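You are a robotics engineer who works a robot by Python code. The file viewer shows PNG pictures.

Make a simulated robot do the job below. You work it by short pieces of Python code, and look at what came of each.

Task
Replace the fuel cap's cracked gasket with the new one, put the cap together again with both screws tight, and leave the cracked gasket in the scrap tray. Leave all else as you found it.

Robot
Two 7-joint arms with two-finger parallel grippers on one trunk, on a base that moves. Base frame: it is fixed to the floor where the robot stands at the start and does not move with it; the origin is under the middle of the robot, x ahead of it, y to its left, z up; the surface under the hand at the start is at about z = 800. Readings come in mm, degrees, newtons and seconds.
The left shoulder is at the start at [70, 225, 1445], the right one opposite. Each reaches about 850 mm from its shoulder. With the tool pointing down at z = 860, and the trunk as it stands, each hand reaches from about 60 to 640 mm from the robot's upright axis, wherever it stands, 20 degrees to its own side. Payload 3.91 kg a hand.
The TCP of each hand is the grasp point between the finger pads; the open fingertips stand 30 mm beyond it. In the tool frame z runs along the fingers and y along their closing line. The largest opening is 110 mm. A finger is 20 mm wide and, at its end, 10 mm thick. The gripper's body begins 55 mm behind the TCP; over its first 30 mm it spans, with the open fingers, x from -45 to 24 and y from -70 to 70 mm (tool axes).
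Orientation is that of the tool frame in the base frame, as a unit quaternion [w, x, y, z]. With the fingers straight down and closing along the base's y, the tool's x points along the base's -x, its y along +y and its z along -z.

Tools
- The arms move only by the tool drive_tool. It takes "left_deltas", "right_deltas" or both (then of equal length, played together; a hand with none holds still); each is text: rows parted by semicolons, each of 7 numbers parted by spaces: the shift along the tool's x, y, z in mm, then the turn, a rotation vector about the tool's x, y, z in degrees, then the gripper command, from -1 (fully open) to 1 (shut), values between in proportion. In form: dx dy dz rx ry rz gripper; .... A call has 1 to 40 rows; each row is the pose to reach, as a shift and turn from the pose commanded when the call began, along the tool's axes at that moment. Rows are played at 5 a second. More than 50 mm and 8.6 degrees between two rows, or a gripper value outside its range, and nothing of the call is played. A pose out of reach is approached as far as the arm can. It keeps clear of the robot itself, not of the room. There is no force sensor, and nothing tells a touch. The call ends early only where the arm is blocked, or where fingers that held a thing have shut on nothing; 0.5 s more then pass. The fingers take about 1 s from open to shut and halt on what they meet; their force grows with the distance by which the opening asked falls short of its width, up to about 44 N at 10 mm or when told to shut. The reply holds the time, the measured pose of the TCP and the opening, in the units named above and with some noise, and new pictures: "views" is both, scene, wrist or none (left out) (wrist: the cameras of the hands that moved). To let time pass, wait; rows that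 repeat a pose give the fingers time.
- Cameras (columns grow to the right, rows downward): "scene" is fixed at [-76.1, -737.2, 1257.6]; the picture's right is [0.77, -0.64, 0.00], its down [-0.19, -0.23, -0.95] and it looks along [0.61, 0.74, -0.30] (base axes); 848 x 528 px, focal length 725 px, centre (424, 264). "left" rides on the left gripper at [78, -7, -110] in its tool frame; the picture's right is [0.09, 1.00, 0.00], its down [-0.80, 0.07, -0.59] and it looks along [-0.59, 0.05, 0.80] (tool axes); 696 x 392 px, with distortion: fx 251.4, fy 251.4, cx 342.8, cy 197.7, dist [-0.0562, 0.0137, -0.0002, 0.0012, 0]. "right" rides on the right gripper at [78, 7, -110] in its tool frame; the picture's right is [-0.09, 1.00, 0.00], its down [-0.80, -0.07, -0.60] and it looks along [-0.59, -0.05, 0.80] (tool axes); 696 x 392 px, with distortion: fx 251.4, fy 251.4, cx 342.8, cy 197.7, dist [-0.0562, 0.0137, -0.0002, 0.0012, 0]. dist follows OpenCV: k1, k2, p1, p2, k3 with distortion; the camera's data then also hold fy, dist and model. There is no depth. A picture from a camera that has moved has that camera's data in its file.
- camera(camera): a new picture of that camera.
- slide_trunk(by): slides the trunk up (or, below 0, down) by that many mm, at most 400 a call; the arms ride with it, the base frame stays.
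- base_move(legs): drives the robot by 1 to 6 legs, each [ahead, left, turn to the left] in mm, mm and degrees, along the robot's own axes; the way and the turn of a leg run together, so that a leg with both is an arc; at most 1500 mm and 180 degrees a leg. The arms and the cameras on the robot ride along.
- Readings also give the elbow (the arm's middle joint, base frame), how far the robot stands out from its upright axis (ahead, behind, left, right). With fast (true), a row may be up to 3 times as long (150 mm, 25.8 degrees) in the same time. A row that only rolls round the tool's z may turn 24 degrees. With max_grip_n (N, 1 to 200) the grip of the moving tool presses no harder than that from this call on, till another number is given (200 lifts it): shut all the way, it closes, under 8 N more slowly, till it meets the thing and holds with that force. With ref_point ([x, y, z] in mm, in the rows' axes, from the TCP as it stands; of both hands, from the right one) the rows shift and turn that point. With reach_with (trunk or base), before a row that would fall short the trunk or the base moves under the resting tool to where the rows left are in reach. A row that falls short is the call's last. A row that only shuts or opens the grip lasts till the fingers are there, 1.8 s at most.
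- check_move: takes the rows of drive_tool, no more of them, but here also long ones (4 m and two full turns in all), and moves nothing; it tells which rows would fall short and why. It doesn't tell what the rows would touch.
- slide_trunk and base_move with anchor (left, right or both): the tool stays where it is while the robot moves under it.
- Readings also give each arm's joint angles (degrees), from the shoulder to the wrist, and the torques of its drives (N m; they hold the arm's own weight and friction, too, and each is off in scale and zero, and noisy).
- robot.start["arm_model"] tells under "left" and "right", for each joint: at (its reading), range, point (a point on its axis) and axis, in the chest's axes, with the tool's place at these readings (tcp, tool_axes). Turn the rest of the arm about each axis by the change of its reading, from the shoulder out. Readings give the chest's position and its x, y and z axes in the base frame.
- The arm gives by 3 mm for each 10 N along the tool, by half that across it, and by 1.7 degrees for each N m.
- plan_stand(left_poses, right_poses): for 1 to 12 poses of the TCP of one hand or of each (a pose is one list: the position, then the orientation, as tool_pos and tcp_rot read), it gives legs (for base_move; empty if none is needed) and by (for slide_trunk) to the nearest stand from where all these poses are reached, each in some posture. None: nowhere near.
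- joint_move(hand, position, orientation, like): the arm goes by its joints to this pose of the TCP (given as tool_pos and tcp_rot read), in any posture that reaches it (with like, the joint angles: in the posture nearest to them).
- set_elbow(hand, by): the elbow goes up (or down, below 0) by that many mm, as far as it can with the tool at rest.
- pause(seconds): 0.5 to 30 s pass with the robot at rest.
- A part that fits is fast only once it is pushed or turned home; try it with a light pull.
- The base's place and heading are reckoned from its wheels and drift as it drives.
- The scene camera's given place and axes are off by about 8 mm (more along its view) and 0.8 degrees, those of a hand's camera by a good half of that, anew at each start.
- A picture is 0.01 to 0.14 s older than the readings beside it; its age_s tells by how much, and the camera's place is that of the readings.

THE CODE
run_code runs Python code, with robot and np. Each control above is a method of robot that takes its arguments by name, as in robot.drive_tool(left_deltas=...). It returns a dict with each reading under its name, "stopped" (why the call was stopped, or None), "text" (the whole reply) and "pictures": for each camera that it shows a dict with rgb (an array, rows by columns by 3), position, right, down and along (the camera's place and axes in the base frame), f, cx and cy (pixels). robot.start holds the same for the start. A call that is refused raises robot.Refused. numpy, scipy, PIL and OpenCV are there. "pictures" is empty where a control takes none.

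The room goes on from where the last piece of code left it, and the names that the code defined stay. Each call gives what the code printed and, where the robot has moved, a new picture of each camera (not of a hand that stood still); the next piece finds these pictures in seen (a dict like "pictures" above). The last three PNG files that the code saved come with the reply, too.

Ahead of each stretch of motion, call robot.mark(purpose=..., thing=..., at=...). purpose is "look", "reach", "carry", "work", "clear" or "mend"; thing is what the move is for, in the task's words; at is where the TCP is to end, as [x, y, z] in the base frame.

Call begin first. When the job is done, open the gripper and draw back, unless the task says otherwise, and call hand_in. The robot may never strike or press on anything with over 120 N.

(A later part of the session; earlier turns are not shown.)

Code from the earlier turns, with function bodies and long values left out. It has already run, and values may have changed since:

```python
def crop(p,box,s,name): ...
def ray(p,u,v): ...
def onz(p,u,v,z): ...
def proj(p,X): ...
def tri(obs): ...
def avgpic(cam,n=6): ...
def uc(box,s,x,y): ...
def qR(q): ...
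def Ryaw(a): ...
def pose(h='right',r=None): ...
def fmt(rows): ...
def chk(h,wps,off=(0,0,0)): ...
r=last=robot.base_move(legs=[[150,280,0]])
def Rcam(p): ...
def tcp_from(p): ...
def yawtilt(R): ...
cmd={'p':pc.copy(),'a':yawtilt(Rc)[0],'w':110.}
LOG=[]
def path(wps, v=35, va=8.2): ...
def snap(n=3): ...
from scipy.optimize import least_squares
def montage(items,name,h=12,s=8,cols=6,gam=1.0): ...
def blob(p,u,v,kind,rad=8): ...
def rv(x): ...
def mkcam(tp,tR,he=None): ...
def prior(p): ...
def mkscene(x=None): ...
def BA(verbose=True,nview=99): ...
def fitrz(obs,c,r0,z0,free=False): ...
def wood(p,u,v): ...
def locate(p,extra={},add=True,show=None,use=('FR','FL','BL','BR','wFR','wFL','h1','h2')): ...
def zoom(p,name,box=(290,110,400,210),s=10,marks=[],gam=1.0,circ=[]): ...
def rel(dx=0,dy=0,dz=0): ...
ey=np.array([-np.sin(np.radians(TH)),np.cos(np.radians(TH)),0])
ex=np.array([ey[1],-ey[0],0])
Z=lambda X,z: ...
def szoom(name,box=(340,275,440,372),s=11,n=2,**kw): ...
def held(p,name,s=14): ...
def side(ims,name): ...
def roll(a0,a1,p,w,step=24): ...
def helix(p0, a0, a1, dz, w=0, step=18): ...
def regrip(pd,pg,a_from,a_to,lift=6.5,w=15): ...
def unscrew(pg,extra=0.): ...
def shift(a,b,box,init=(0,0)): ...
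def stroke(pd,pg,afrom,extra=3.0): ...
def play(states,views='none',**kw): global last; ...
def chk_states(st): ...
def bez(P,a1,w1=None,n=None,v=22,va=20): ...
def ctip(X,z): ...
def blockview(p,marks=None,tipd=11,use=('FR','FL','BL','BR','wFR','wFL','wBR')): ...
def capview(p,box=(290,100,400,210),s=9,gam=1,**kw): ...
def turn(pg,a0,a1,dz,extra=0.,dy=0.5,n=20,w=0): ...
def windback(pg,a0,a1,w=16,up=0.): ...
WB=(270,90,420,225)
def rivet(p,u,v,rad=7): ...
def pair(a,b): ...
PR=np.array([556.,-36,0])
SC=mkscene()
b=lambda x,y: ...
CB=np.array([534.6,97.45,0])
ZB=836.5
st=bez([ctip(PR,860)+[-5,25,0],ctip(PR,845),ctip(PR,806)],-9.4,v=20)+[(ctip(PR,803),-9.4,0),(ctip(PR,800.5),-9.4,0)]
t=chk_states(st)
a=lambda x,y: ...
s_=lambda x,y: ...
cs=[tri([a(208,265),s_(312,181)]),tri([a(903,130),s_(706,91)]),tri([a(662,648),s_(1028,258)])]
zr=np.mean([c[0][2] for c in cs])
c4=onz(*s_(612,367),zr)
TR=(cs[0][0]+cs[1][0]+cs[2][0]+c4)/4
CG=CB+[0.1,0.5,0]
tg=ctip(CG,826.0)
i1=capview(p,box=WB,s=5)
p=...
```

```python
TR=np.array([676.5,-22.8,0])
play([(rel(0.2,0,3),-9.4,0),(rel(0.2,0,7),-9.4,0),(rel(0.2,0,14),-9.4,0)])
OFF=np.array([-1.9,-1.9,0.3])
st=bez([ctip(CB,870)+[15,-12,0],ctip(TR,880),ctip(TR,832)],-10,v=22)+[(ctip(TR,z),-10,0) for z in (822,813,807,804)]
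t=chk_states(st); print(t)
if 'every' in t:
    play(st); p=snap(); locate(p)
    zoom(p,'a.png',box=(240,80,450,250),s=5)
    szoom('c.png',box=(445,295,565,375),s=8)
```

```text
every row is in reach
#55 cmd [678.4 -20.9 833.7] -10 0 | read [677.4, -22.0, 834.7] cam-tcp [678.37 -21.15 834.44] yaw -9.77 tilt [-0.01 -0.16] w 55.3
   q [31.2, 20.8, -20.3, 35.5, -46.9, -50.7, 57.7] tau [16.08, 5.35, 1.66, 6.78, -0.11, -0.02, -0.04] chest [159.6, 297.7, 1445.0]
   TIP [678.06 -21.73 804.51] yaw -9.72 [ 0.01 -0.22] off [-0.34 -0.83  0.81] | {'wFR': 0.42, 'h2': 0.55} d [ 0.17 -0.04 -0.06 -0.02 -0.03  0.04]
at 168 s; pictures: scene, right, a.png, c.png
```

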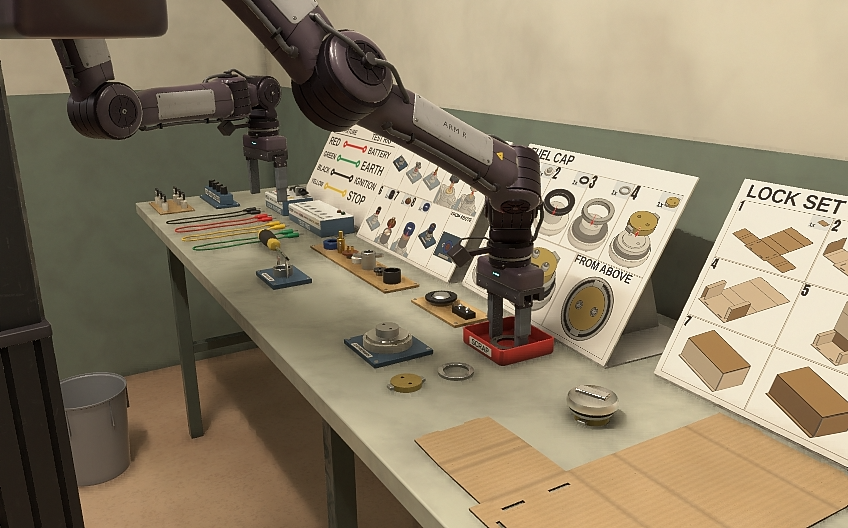

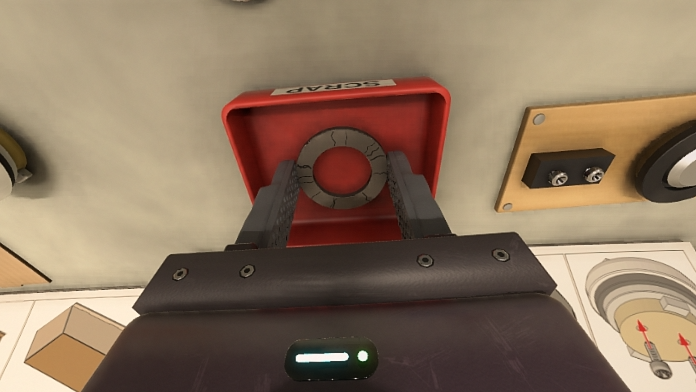

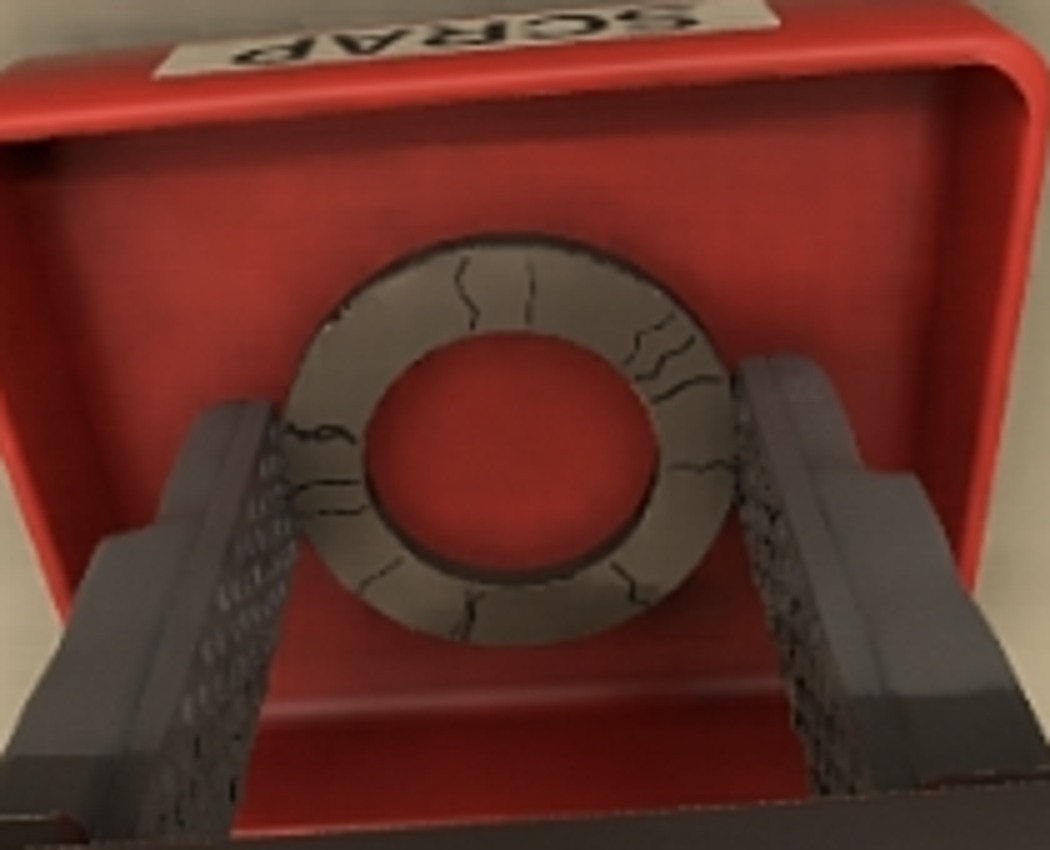

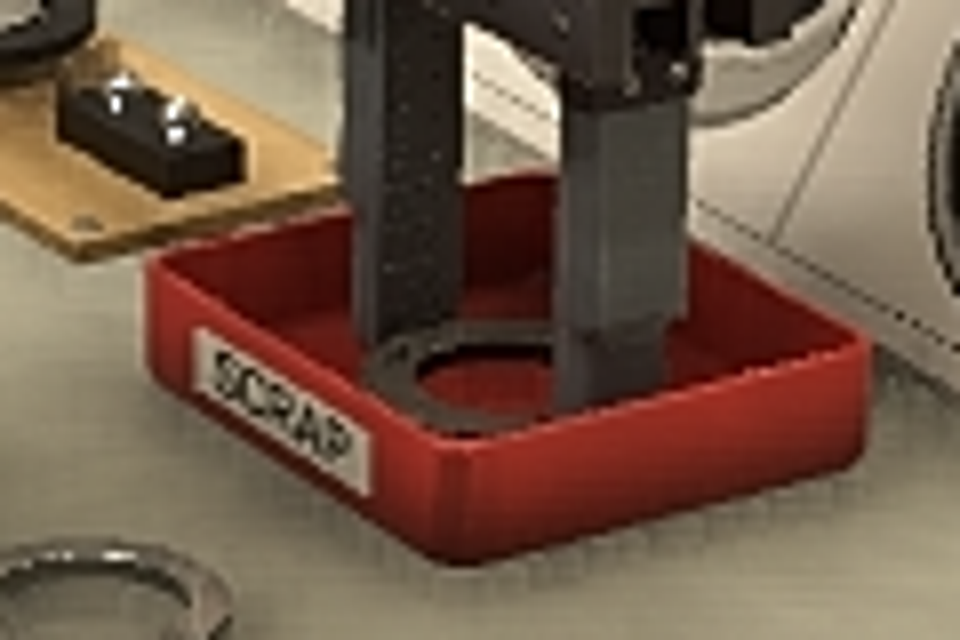

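```python
a=lambda x,y:(LOG[0]['cam'],*uc((225,140),8,x,y)); s_=lambda x,y:(SC,*uc((405,280),12,x,y))
g=fitrz([a(612,535),a(952,535),a(785,666),a(785,402),s_(240,195),s_(627,188),s_(435,126),s_(435,257)],np.array([721,190,0]),28.5,818,True); print(g)
pk=fitrz([a(705,550),a(860,550),a(783,615),a(783,490),s_(352,168),s_(522,165),s_(437,140),s_(437,196)],np.array([721,190,0]),13,823,True); print(pk)
NG=np.array([*g[0][2:],0])
robot.mark(purpose="clear",thing="cracked gasket in the scrap tray",at=[677,-22,866])
pd=rel(0,0,-1.3)
play([(pd,-10,0),(pd,-10,65),(pd+[0,0,8],-10,65),(pd+[0,0,20],-10,65),(pd+[0,0,32],-10,65)])
robot.mark(purpose="reach",thing="new gasket",at=[float(NG[0]),float(NG[1]),843])
st=bez([ctip(TR,865)+[3,20,0],ctip(NG,870),ctip(NG,830)],-9.4,70,v=24)
t=chk_states(st+[(ctip(NG,812),-9.4,70)]); print(t)
if 'every' in t:
    play(st); p=snap(); locate(p,use=('FR','FL','BL','BR','wFR','wFL','wBR','sw1'))
    zoom(p,'a.png',box=(270,95,420,215),s=8,gam=.6,circ=[(Z(NG,g[0][1]),28.5),(Z(NG,g[0][1]),18.5)])
    szoom('c.png',box=(405,260,490,330),s=12,gam=.7,circ=[(Z(NG,g[0][1]),28.5)])
```

```text
(array([ 28.89, 817.71, 722.36, 187.58]), array([ 0.14,  0.07, -0.02, -0.27,  0.12, -0.13,  0.01,  0.08]))
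(array([ 12.98, 821.05, 722.9 , 187.77]), array([ 0.12,  0.22,  0.48,  0.76, -0.44, -0.1 , -0.47, -0.57]))
every row is in reach
#56 cmd [724.26 189.48 859.7 ] -9.4 70 | read [722.6, 187.9, 860.2] cam-tcp [722.09 187.61 860.69] yaw -9.26 tilt [-0.05  0.14] w 68.4
   q [42.0, 0.0, -29.4, 24.6, -37.0, -56.9, 64.4] tau [18.35, -1.24, 0.81, 7.63, -0.12, -0.14, -0.06] chest [161.2, 299.1, 1444.0]
   TIP [722.77 186.85 830.05] yaw -9.23 [0.03 0.24] off [-1.49 -2.63  0.35] | {'wFR': 0.04, 'wFL': 0.5, 'wBR': 0.39, 'sw1': 0.06} d [ 0.4  -1.03 -0.4   0.12  0.01 -0.01]
at 173 s; pictures: scene, right, a.png, c.png
```

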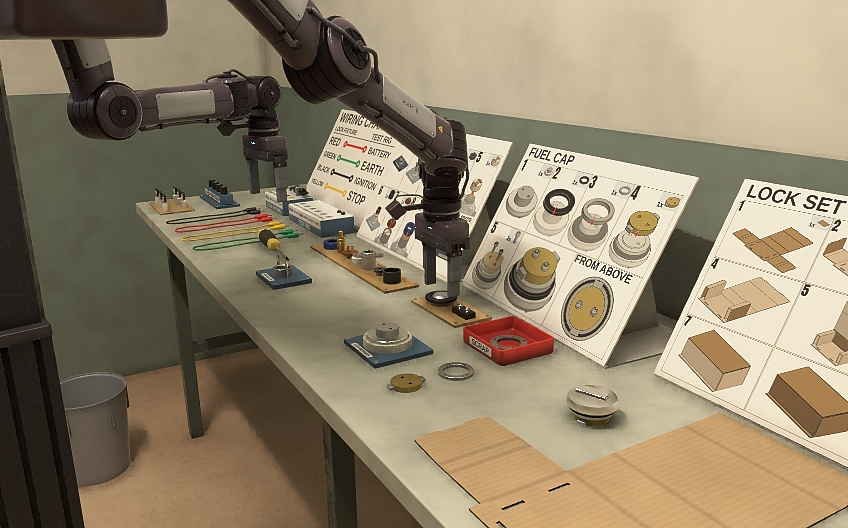

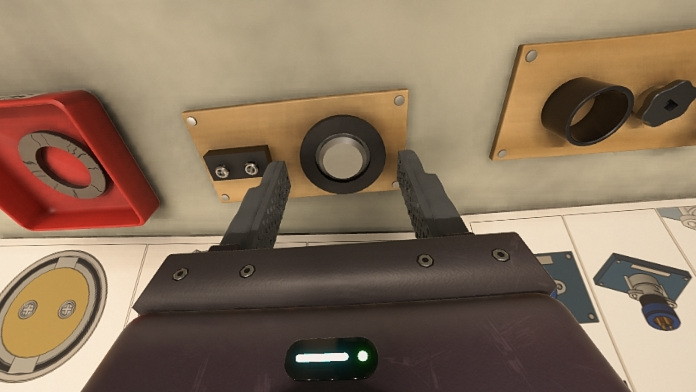

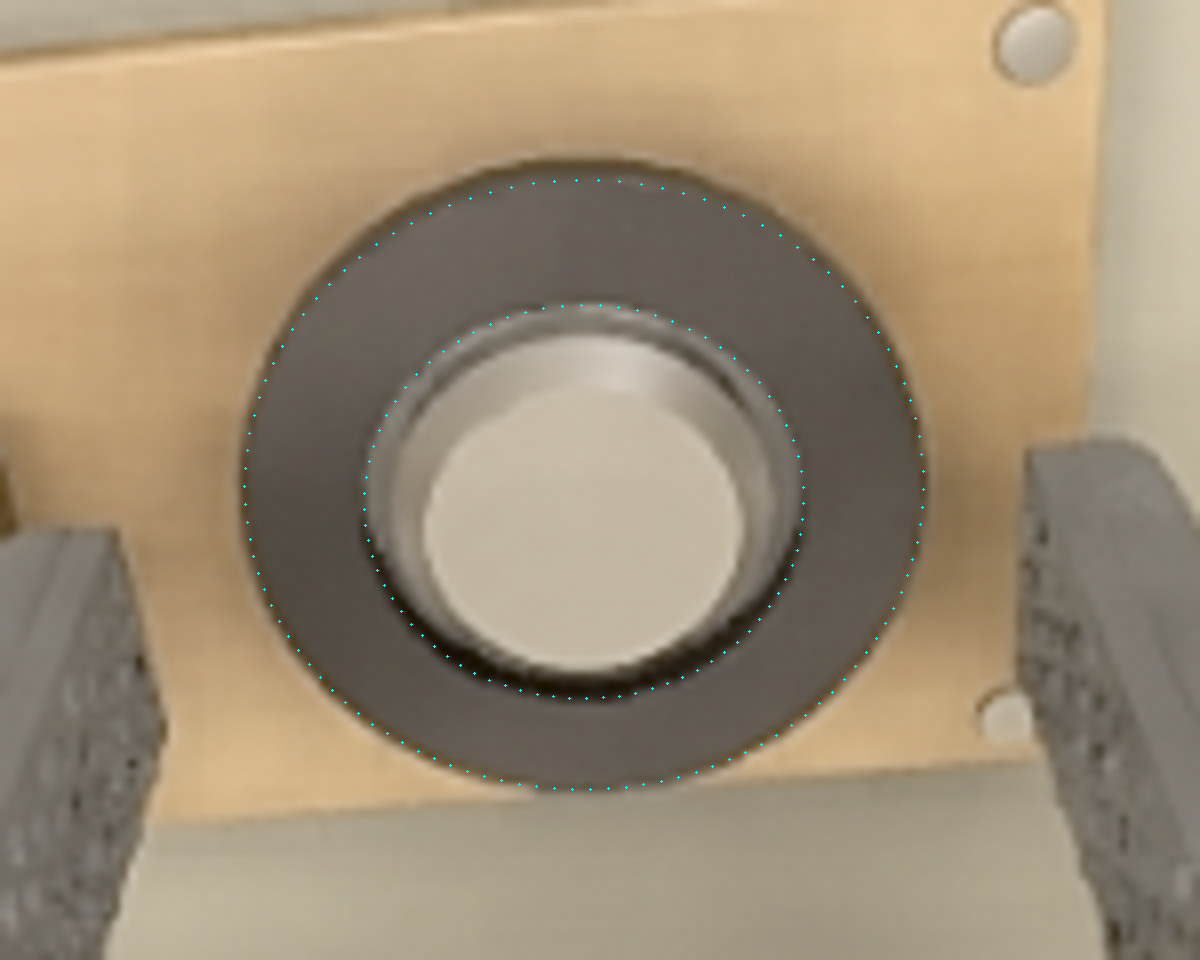

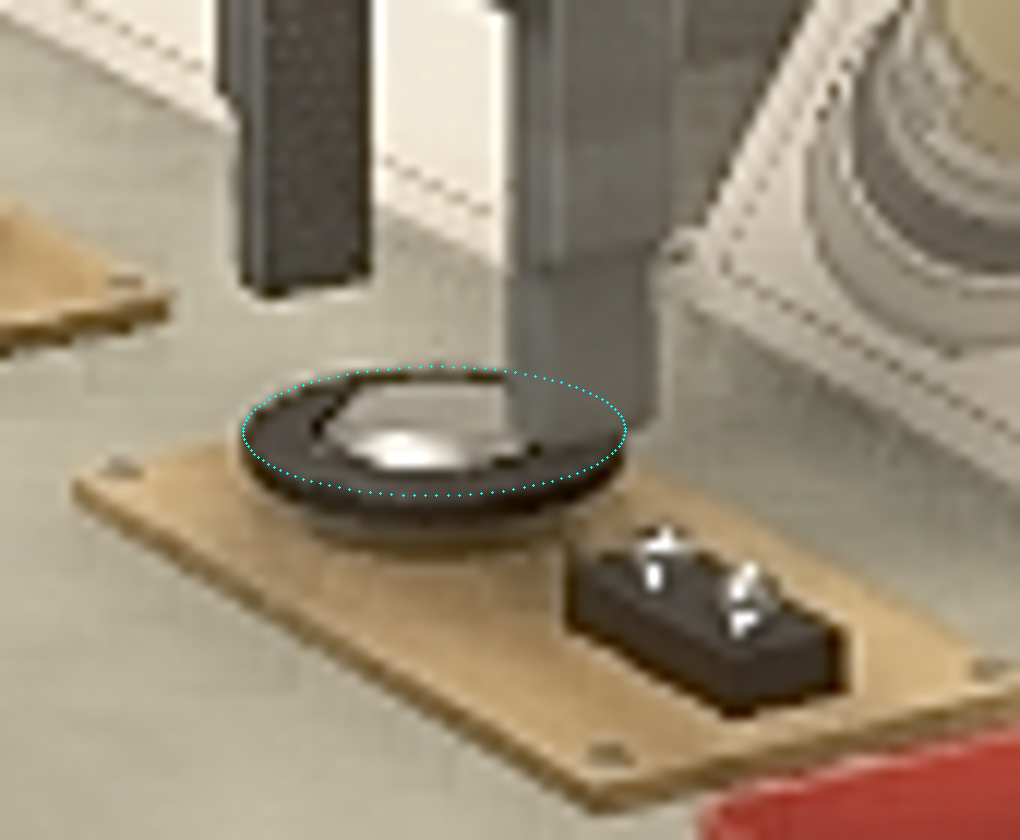

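```python
OFF=np.array([-1.6,-2.2,0.1])
tg=ctip(NG,813.6)
play([(ctip(NG,823),-9.4,68),(ctip(NG,818),-9.4,68),(ctip(NG,815),-9.4,68),(tg,-9.4,68),(tg,-9.4,0)],max_grip_n=25); p=snap(); locate(p,use=('FR','FL','BL','BR','wFR','wFL','wBR','sw1'))
i1=zoom(p,None,box=(280,110,405,220),s=6,gam=.6,circ=[(Z(NG,817.7),28.5),(Z(NG,817.7),18.5)]); zg=p['tip'][2]
if 52<last['right_width']<59:
    robot.mark(purpose="carry",thing="new gasket onto the fuel cap",at=[535,97,856])
    play([(rel(0,0,z),-9.4,0) for z in (3,7,13,21)])
    OFF=np.array([-2.0,-1.65,0.6])
    play(bez([ctip(NG,865)-[25,12,0],ctip(CB,872),ctip(CB,844)],-9.4,v=22)+[(ctip(CB,840),-9.4,0)])
    p=snap(); locate(p); i2=zoom(p,'b.png',box=(280,110,405,220),s=9,gam=.7,circ=[(Z(CB,836.5),18)]); i1.save('a.png')
    szoom('c.png',circ=[(Z(CB,836.5),18)])
```

```text
#57 cmd [723.96 189.78 843.5 ] -9.4 0 | read [721.0, 188.3, 844.0] cam-tcp [720.91 188.76 843.78] yaw -9.16 tilt [0.   0.05] w 55.2
   q [42.8, -2.7, -26.8, 18.3, -28.6, -54.9, 55.4] tau [19.15, -1.91, -0.09, 6.99, -0.13, -0.22, -0.02] chest [161.4, 299.5, 1444.4]
   TIP [721.35 188.38 813.57] yaw -9.12 [0.09 0.14] off [-2.61 -1.4   0.07] | {'wFR': 0.16, 'wFL': 0.39, 'sw1': 0.06} d [ 0.35 -0.23 -0.33  0.12 -0.04 -0.01]
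#58 cmd [536.6  99.1 869.4] -9.4 0 | read [533.8, 97.4, 869.9] cam-tcp [534.46  98.04 870.39] yaw -9.25 tilt [0.09 0.1 ] w 55.2
   q [-1.9, 18.3, -12.9, 85.3, -58.6, -69.5, 80.5] tau [8.76, 2.87, 1.35, 7.94, 0.09, -0.12, -0.11] chest [157.3, 297.9, 1445.1]
   TIP [534.29  97.74 840.51] yaw -9.14 [0.1  0.09] off [-2.31 -1.36  1.11] | {'FR': 0.16, 'FL': 0.11} d [ 0.11 -0.02  0.36 -0.01  0.01  0.07]
at 180 s; pictures: scene, right, b.png, a.png, c.png
```

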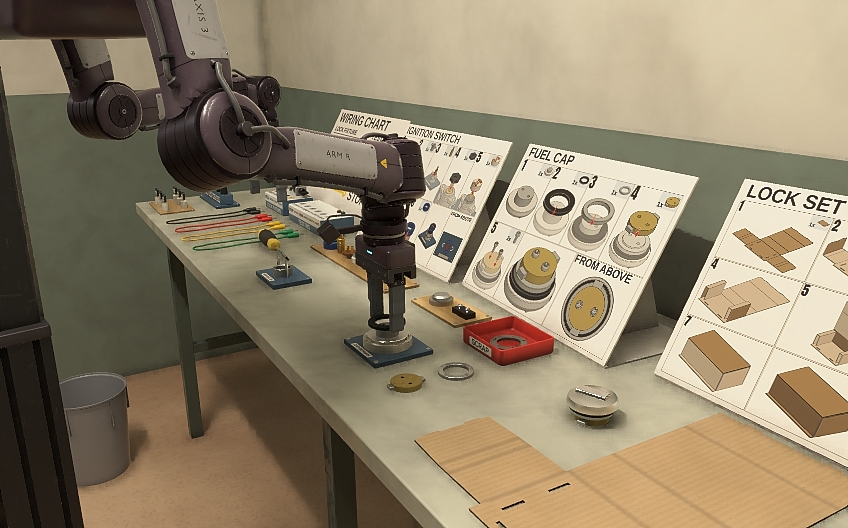

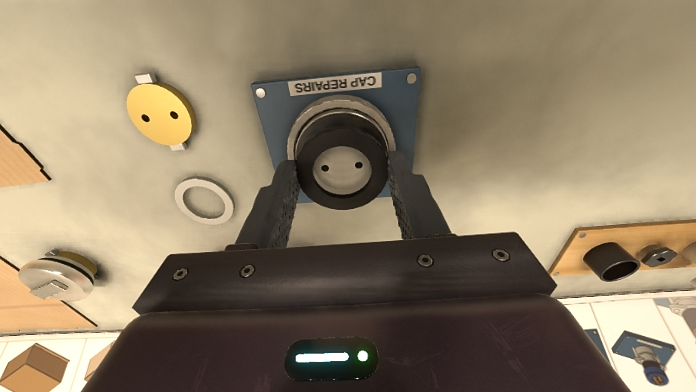

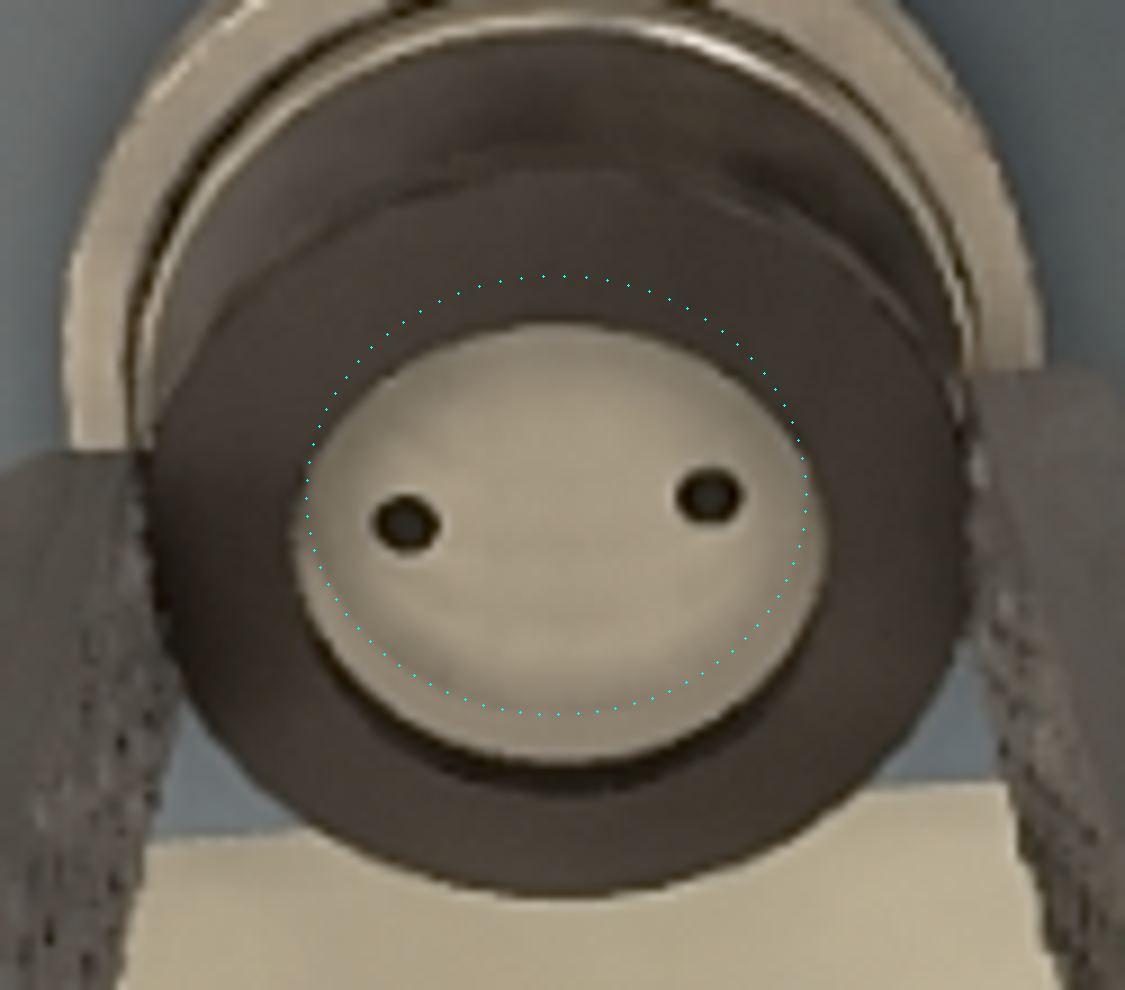

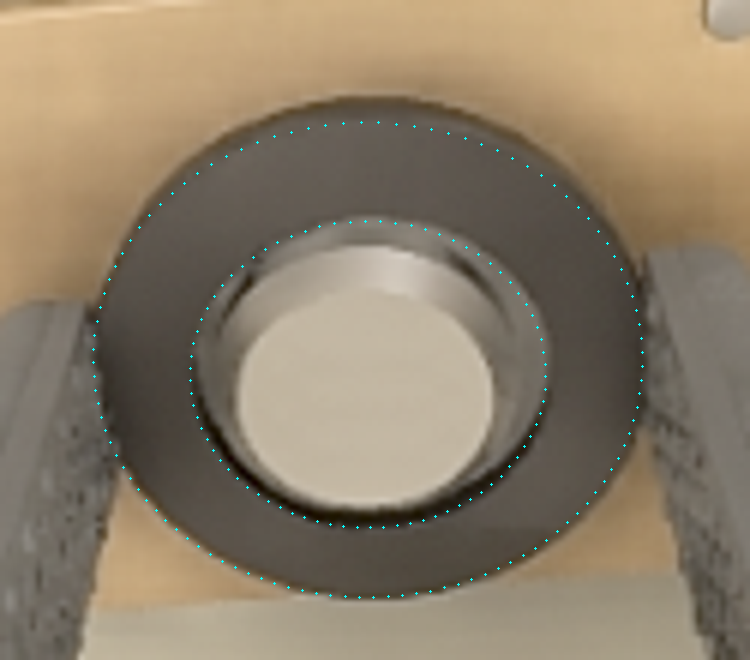

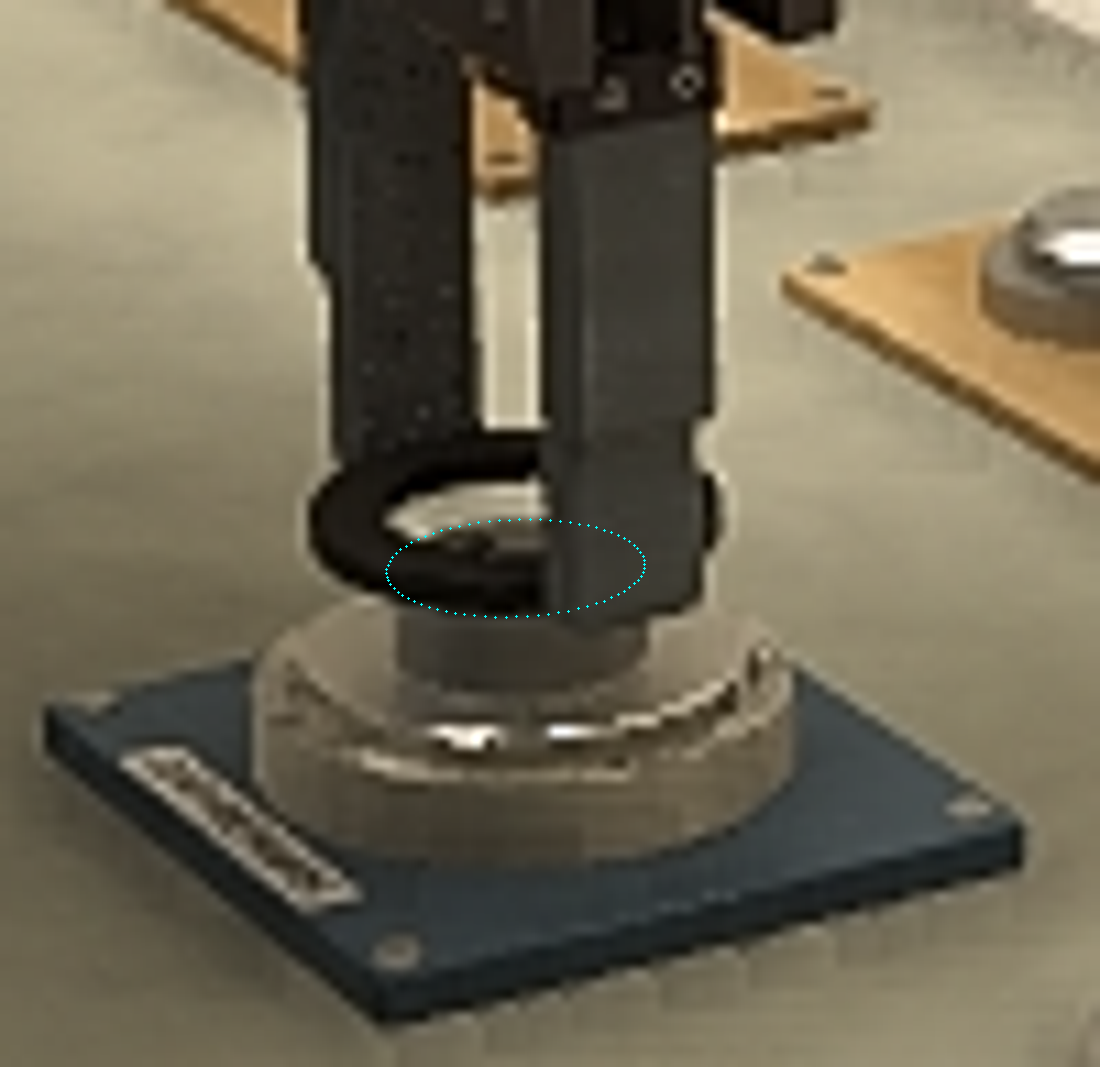

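```python
GB=(280,110,405,220)
def circ2(pts):
    P=np.array(pts)[:,:2]; s=least_squares(lambda x:np.linalg.norm(P-x[:2],axis=1)-x[2],[*P.mean(0),18]); return s.x,s.fun
W=lambda x,y,z:onz(p['cam'],*uc(GB,9,x,y),z)
zt=p['tip'][2]+4.1
gc=circ2([W(560,322,zt),W(560,797,zt),W(292,540,zt),W(828,540,zt)]); print(gc, circ2([W(560,168,zt),W(560,899,zt),W(150,540,zt),W(972,540,zt)]))
print(pair(W(709,495,ZB),W(406,523,ZB)), p['tip'])
```

```text
(array([535.4 ,  97.49,  18.89]), array([ 0.26,  0.19, -0.23, -0.23])) (array([535.16,  97.63,  28.8 ]), array([ 0.42,  0.35, -0.39, -0.39]))
(array([534.57,  97.48, 836.5 ]), -8.55, 21.99) [534.29  97.74 840.51]
at 180 s; pictures: none, as the robot has not moved
```

```python
xy=[535.7,99.15]
play([(np.array(xy+[z]),-9.4,0) for z in (868,866.6,865.4,864.2,863)]); p=snap(); locate(p)
i1=zoom(p,None,box=GB,s=6,gam=.7,circ=[(Z(CB,836.5),18)])
q=avgpic('scene',2); q['cam']=mkscene(); i3=zoom(q,None,(355,300,420,365),10,gam=.7,circ=[(Z(CB,ZB),18)]); side([i1,i3],'a.png')
```

```text
#59 cmd [535.7   99.15 863.  ] -9.4 0 | read [533.1, 97.6, 864.5] cam-tcp [534.55  97.07 863.28] yaw -9.18 tilt [0.13 0.27] w 55.2
   q [-1.7, 19.1, -14.3, 84.4, -56.5, -68.1, 79.6] tau [8.54, 3.58, 1.19, 7.54, 0.02, -0.09, -0.09] chest [157.3, 297.9, 1445.1]
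   TIP [533.95  96.96 833.94] yaw -9.18 [0.19 0.22] off [-1.75 -2.19  0.94] | {'FR': 0.04, 'FL': 0.03} d [ 0.03 -0.49  0.05 -0.03  0.    0.  ]
at 182 s; pictures: scene, right, a.png
```

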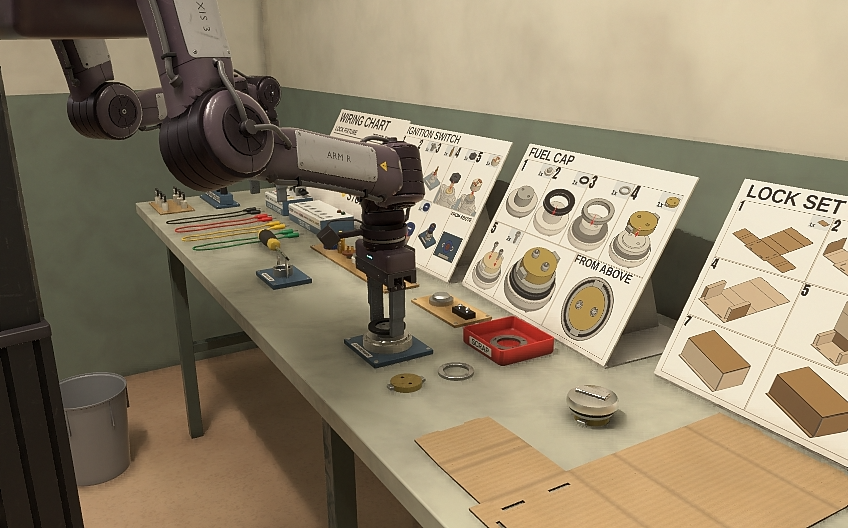

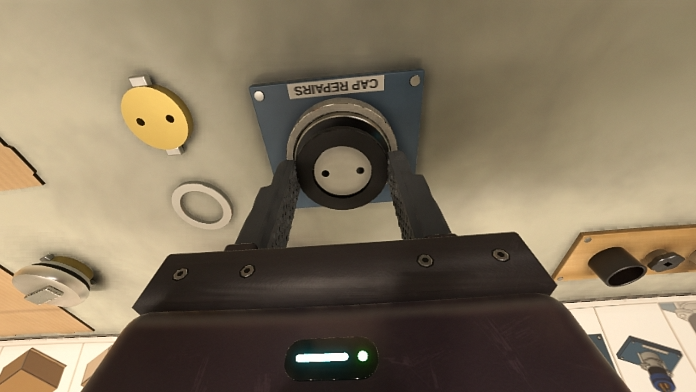

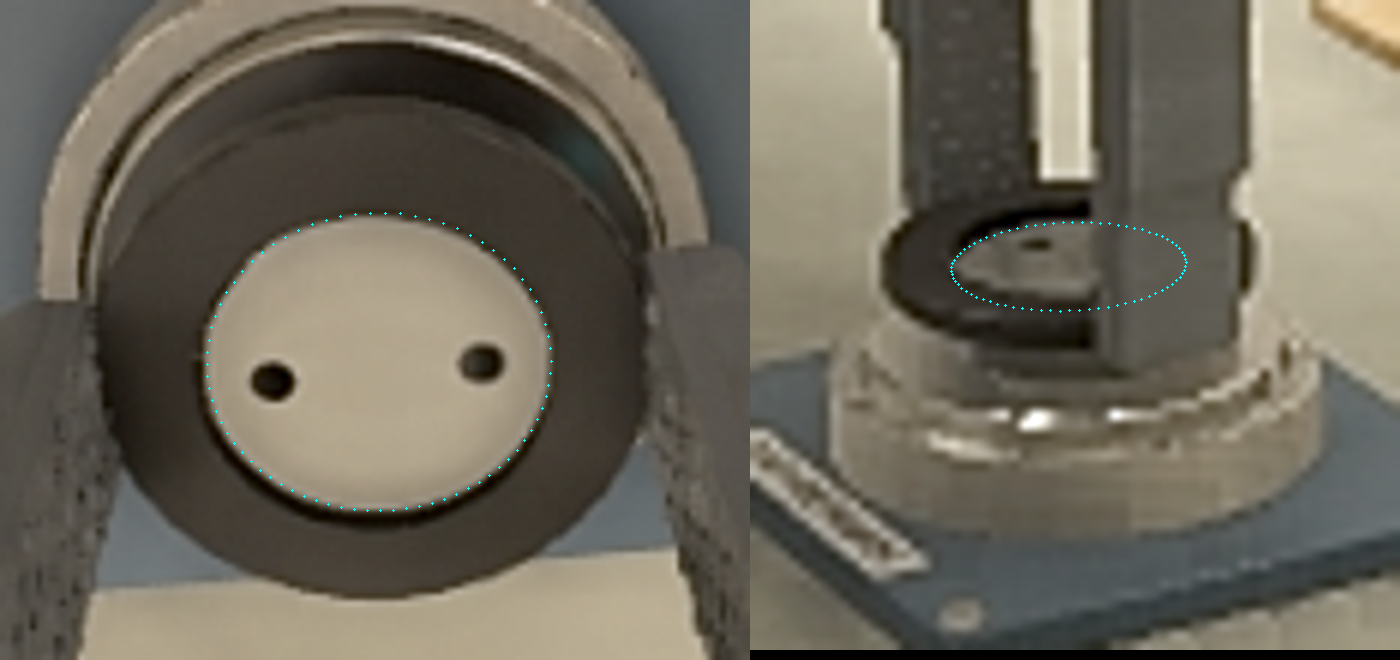

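```python
play([(np.array(xy+[z]),-9.4,0) for z in (860.5,858,856,854.5,853.2)]); p=snap(); locate(p)
i1=zoom(p,None,box=GB,s=6,gam=.7,circ=[(Z(CB,836.5),18),(Z(CB,830),28.7)])
q=avgpic('scene',2); q['cam']=mkscene(); i3=zoom(q,None,(355,300,420,365),10,gam=.7,circ=[(Z(CB,ZB),18),(Z(CB,830),28.7)]); side([i1,i3],'a.png')
```

```text
#60 cmd [535.7   99.15 853.2 ] -9.4 0 | read [533.0, 96.6, 854.4] cam-tcp [532.74  96.49 855.15] yaw -9.33 tilt [-0.01  0.13] w 55.2
   q [-1.2, 19.9, -16.2, 82.8, -53.7, -66.6, 78.3] tau [8.4, 2.85, 1.12, 7.34, 0.13, 0.01, -0.05] chest [157.1, 298.0, 1445.1]
   TIP [533.26  96.7  824.88] yaw -9.08 [0.16 0.13] off [-2.44 -2.45  1.68] | {'FR': 0.08, 'FL': 0.14, 'h1': 0.51} d [ 0.3   0.08  0.1   0.02 -0.1   0.17]
at 183 s; pictures: scene, right, a.png
```

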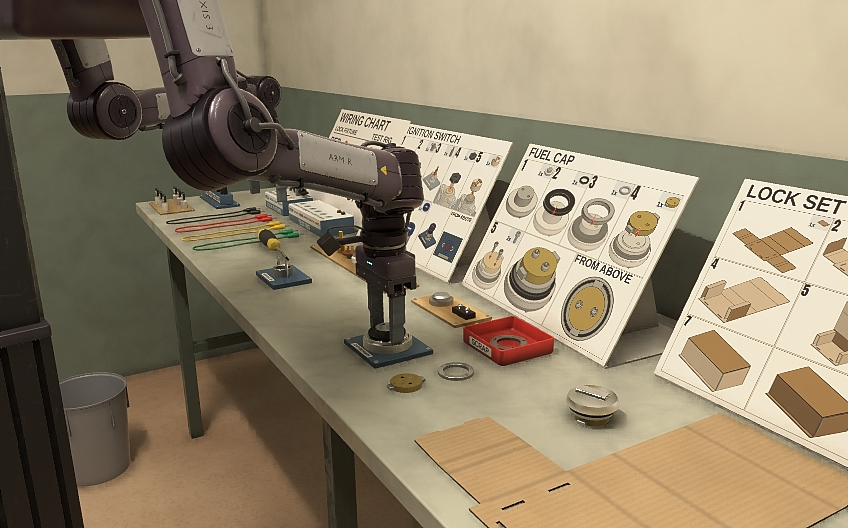

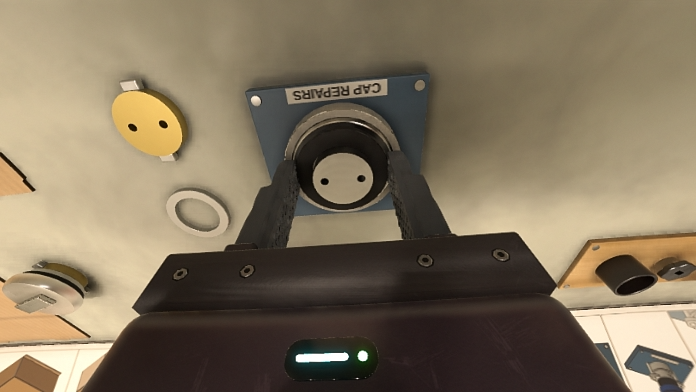

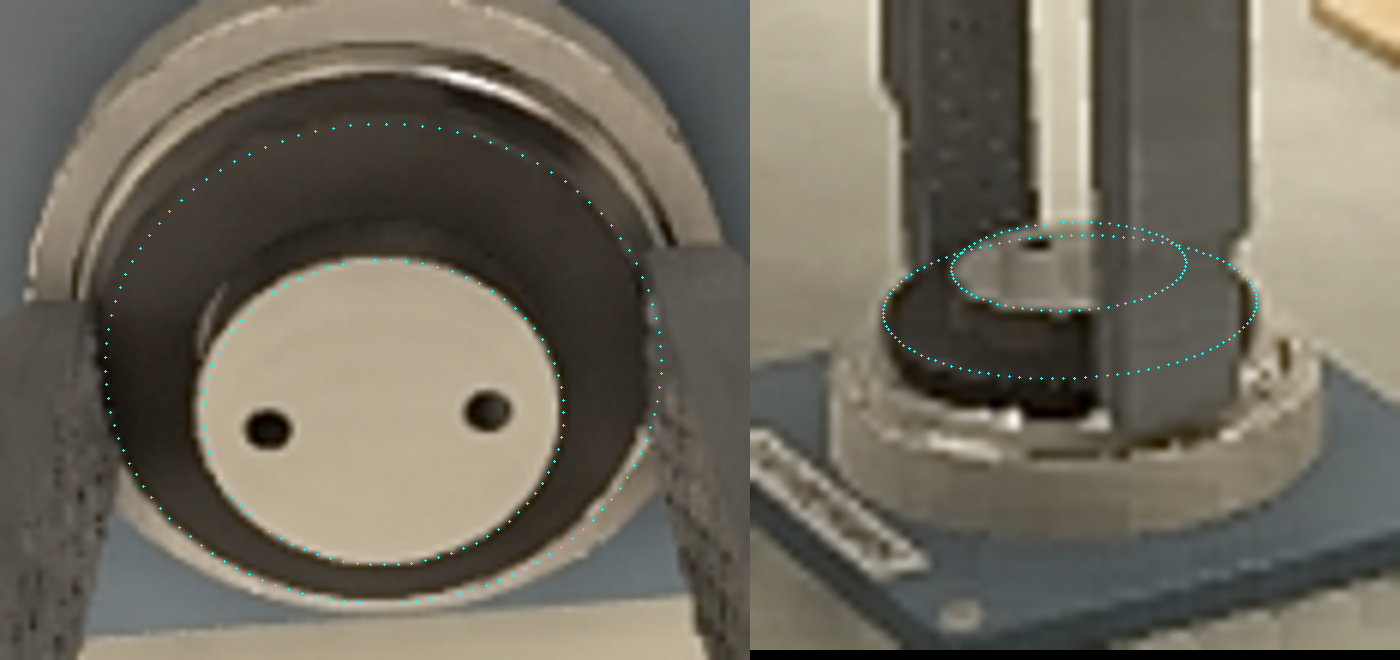

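```python
robot.mark(purpose="clear",thing="new gasket on the fuel cap",at=[534,97,872])
play([(cmd['p'],-9.4,68),(rel(0,0,6),-9.4,68),(rel(0,0,18),-9.4,68)])
p=snap(2); locate(p); i1=zoom(p,None,box=(280,100,405,210),s=6,gam=.6,circ=[(Z(CB,836.5),18),(Z(CB,829.5),28.7)])
q=avgpic('scene',2); q['cam']=mkscene(); i3=zoom(q,None,(355,300,420,365),10,gam=.7); side([i1,i3],'a.png')
robot.mark(purpose="reach",thing="steel ring",at=[556,-36,831])
OFF=np.array([-1.9,-2.0,0.7]); PR=np.array([556.3,-36.5,0])
play(bez([ctip(CB,868)+[3,-15,0],ctip(PR,865),ctip(PR,812)],-9.4,66,v=22)); p=snap(); locate(p)
zoom(p,'b.png',box=GB,s=8,circ=[(Z(PR,804),25.7),(Z(PR,804),18.7)])
```

```text
#61 cmd [535.7   99.15 871.2 ] -9.4 68 | read [532.6, 96.5, 873.6] cam-tcp [534.4   97.85 871.71] yaw -9.31 tilt [0.02 0.04] w 68.2
   q [-2.1, 18.1, -12.4, 85.6, -58.8, -69.9, 80.3] tau [7.84, 2.68, 1.4, 8.43, -0.11, -0.18, 0.01] chest [157.2, 298.0, 1445.1]
   TIP [533.24  97.09 841.75] yaw -9.24 [0.05 0.01] off [-2.46 -2.06  0.55] | {'FR': 0.22, 'FL': 0.12, 'BR': 0.25} d [-0.29 -0.09 -0.91 -0.01  0.02 -0.  ]
#62 cmd [558.2 -34.5 841.3] -9.4 66 | read [555.6, -35.9, 841.9] cam-tcp [556.88 -36.42 841.57] yaw -9.17 tilt [-0.07  0.12] w 65.2
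   q [1.7, 26.6, -5.0, 70.8, -55.9, -57.1, 65.2] tau [8.62, 8.41, 2.79, 7.53, 0.1, -0.12, 0.01] chest [157.9, 297.7, 1444.3]
   TIP [556.09 -36.43 811.31] yaw -9.20 [-0.04  0.07] off [-2.11 -1.93  0.01] | {'BL': 0.05, 'BR': 0.1} d [-0.13 -0.3  -0.42 -0.05  0.01 -0.03]
at 187 s; pictures: scene, right, a.png, b.png
```

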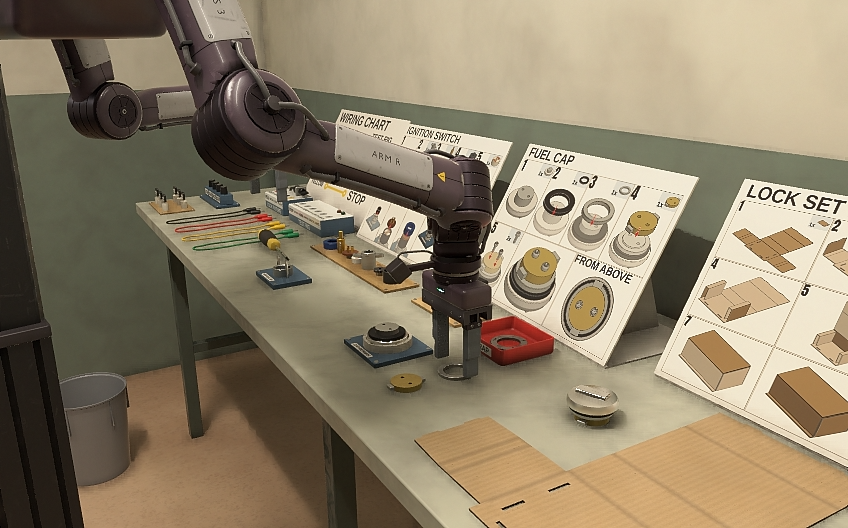

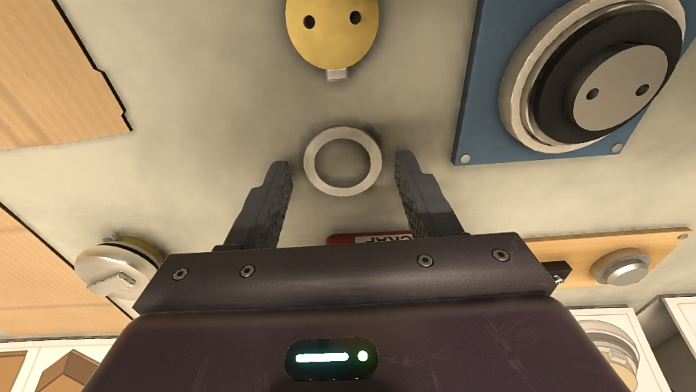

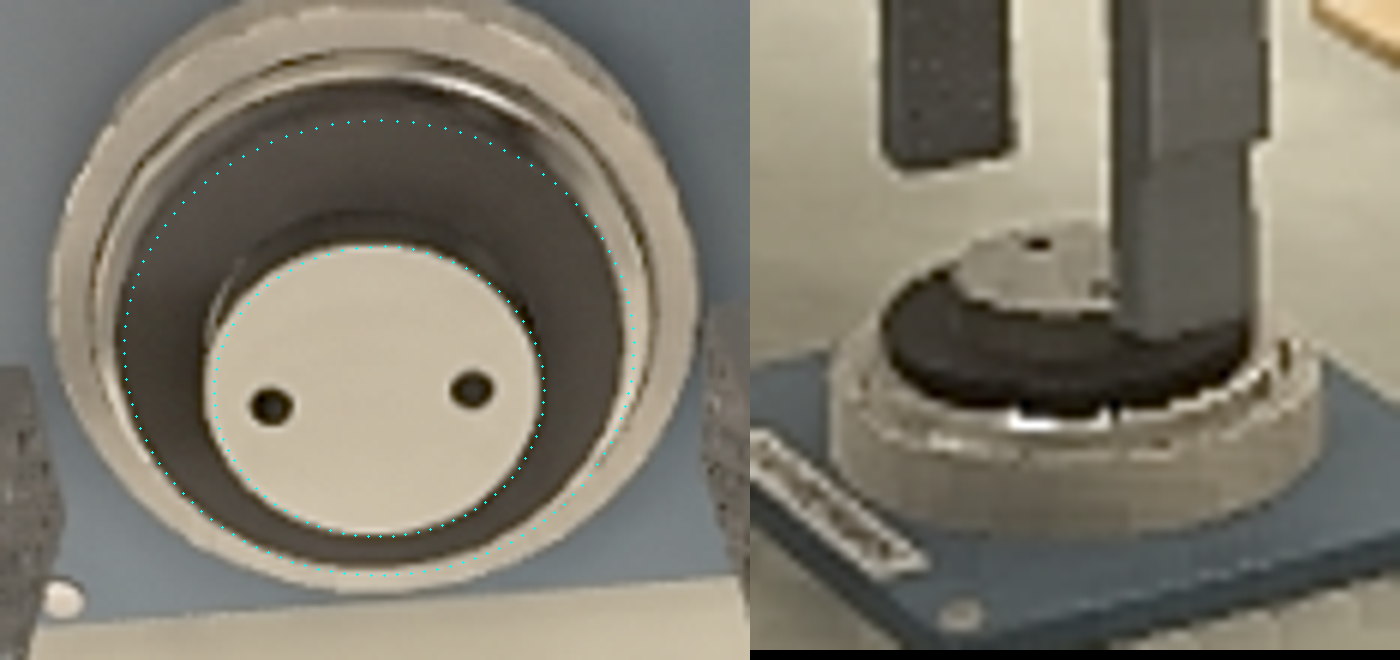

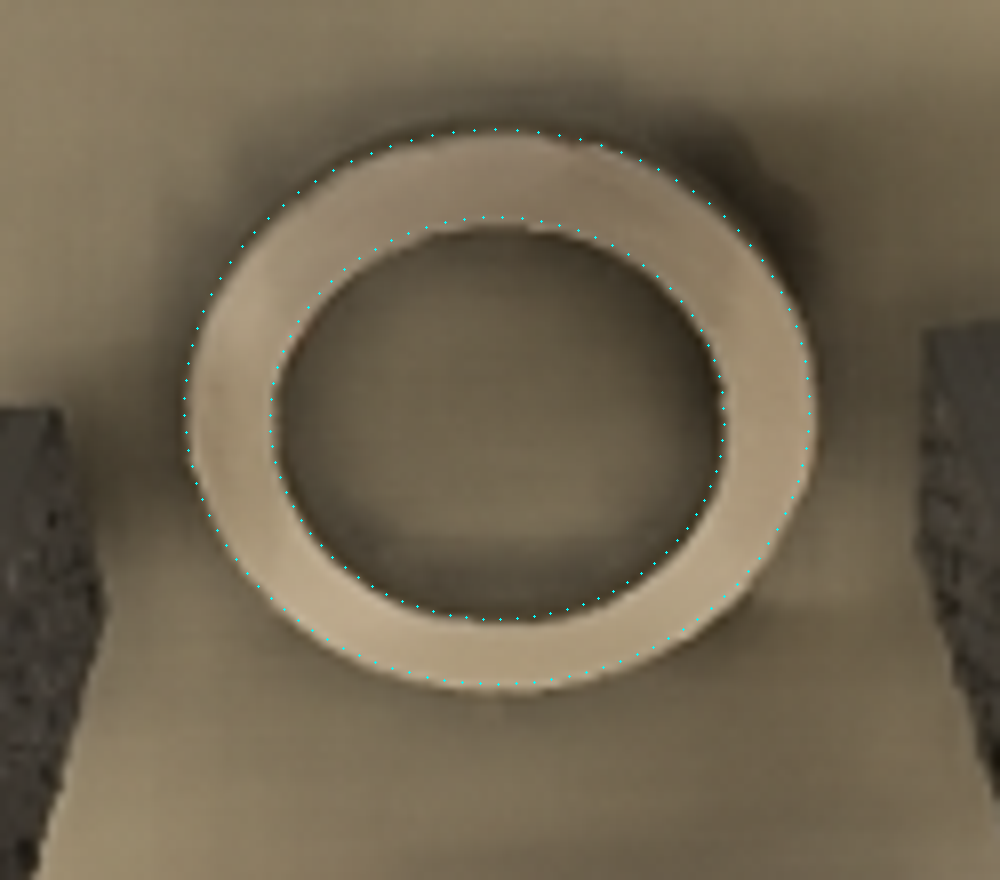

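```python
c61=LOG[61]['cam']; CB,angB,_=pair(onz(c61,*uc((280,100),6,472,389),ZB),onz(c61,*uc((280,100),6,271,407),ZB)); print(CB,angB)
PR=np.array([556.9,-36.2,0]); OFF=np.array([-2.0,-2.0,0.4]); tg=ctip(PR,800.5)
play([(ctip(PR,806),-9.4,59),(ctip(PR,802.5),-9.4,59),(tg,-9.4,59),(tg,-9.4,0)],max_grip_n=25); p=snap(); locate(p); zg=p['tip'][2]
i1=zoom(p,'a.png',box=GB,s=6,circ=[(Z(PR,804),25.7),(Z(PR,804),18.7)])
if 48<last['right_width']<53:
    robot.mark(purpose="carry",thing="steel ring onto the fuel cap",at=[534,97,860])
    OFF=np.array([-2.15,-1.9,0.7])
    play([(rel(0,0,4),-9.4,0)]+bez([ctip(PR,865),ctip(CB,875),ctip(CB,844)],-9.4,v=20)+[(ctip(CB,840),-9.4,0)])
    p=snap(); locate(p); i2=zoom(p,'b.png',box=GB,s=9,gam=.9,circ=[(Z(CB,836.5),18)])
    szoom('c.png',circ=[(Z(CB,836.5),18)])
```

```text
[534.02  96.67 836.5 ] -8.79
#63 cmd [558.9 -34.2 830.1] -9.4 0 | read [557.6, -37.4, 831.6] cam-tcp [556.65 -37.58 830.47] yaw -9.24 tilt [-0.07 -0.18] w 49.5
   q [2.4, 26.7, -6.7, 68.7, -52.9, -55.9, 63.4] tau [8.85, 8.18, 2.36, 7.59, 0.14, -0.19, -0.06] chest [157.9, 297.6, 1444.3]
   TIP [556.83 -37.22 800.9 ] yaw -9.22 [-0.11 -0.15] off [-2.07 -3.02  0.8 ] | {'BL': 0.04, 'BR': 0.12} d [-0.23  0.35 -0.13 -0.01  0.01 -0.01]
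#64 cmd [536.17  98.57 869.3 ] -9.4 0 | read [534.2, 98.1, 869.7] cam-tcp [533.52  97.09 868.55] yaw -9.24 tilt [ 0.02 -0.09] w 49.5
   q [-1.9, 18.4, -13.2, 85.1, -57.9, -69.5, 80.0] tau [7.79, 3.6, 1.44, 8.31, 0.03, -0.06, -0.11] chest [157.8, 298.1, 1444.2]
   TIP [533.76  96.86 838.99] yaw -9.20 [-0.06 -0.19] off [-2.41 -1.7  -0.31] | {'FR': 0.03, 'FL': 0.09} d [-0.07 -0.63 -0.14 -0.03 -0.    0.01]
at 192 s; pictures: scene, right, a.png, b.png, c.png
```

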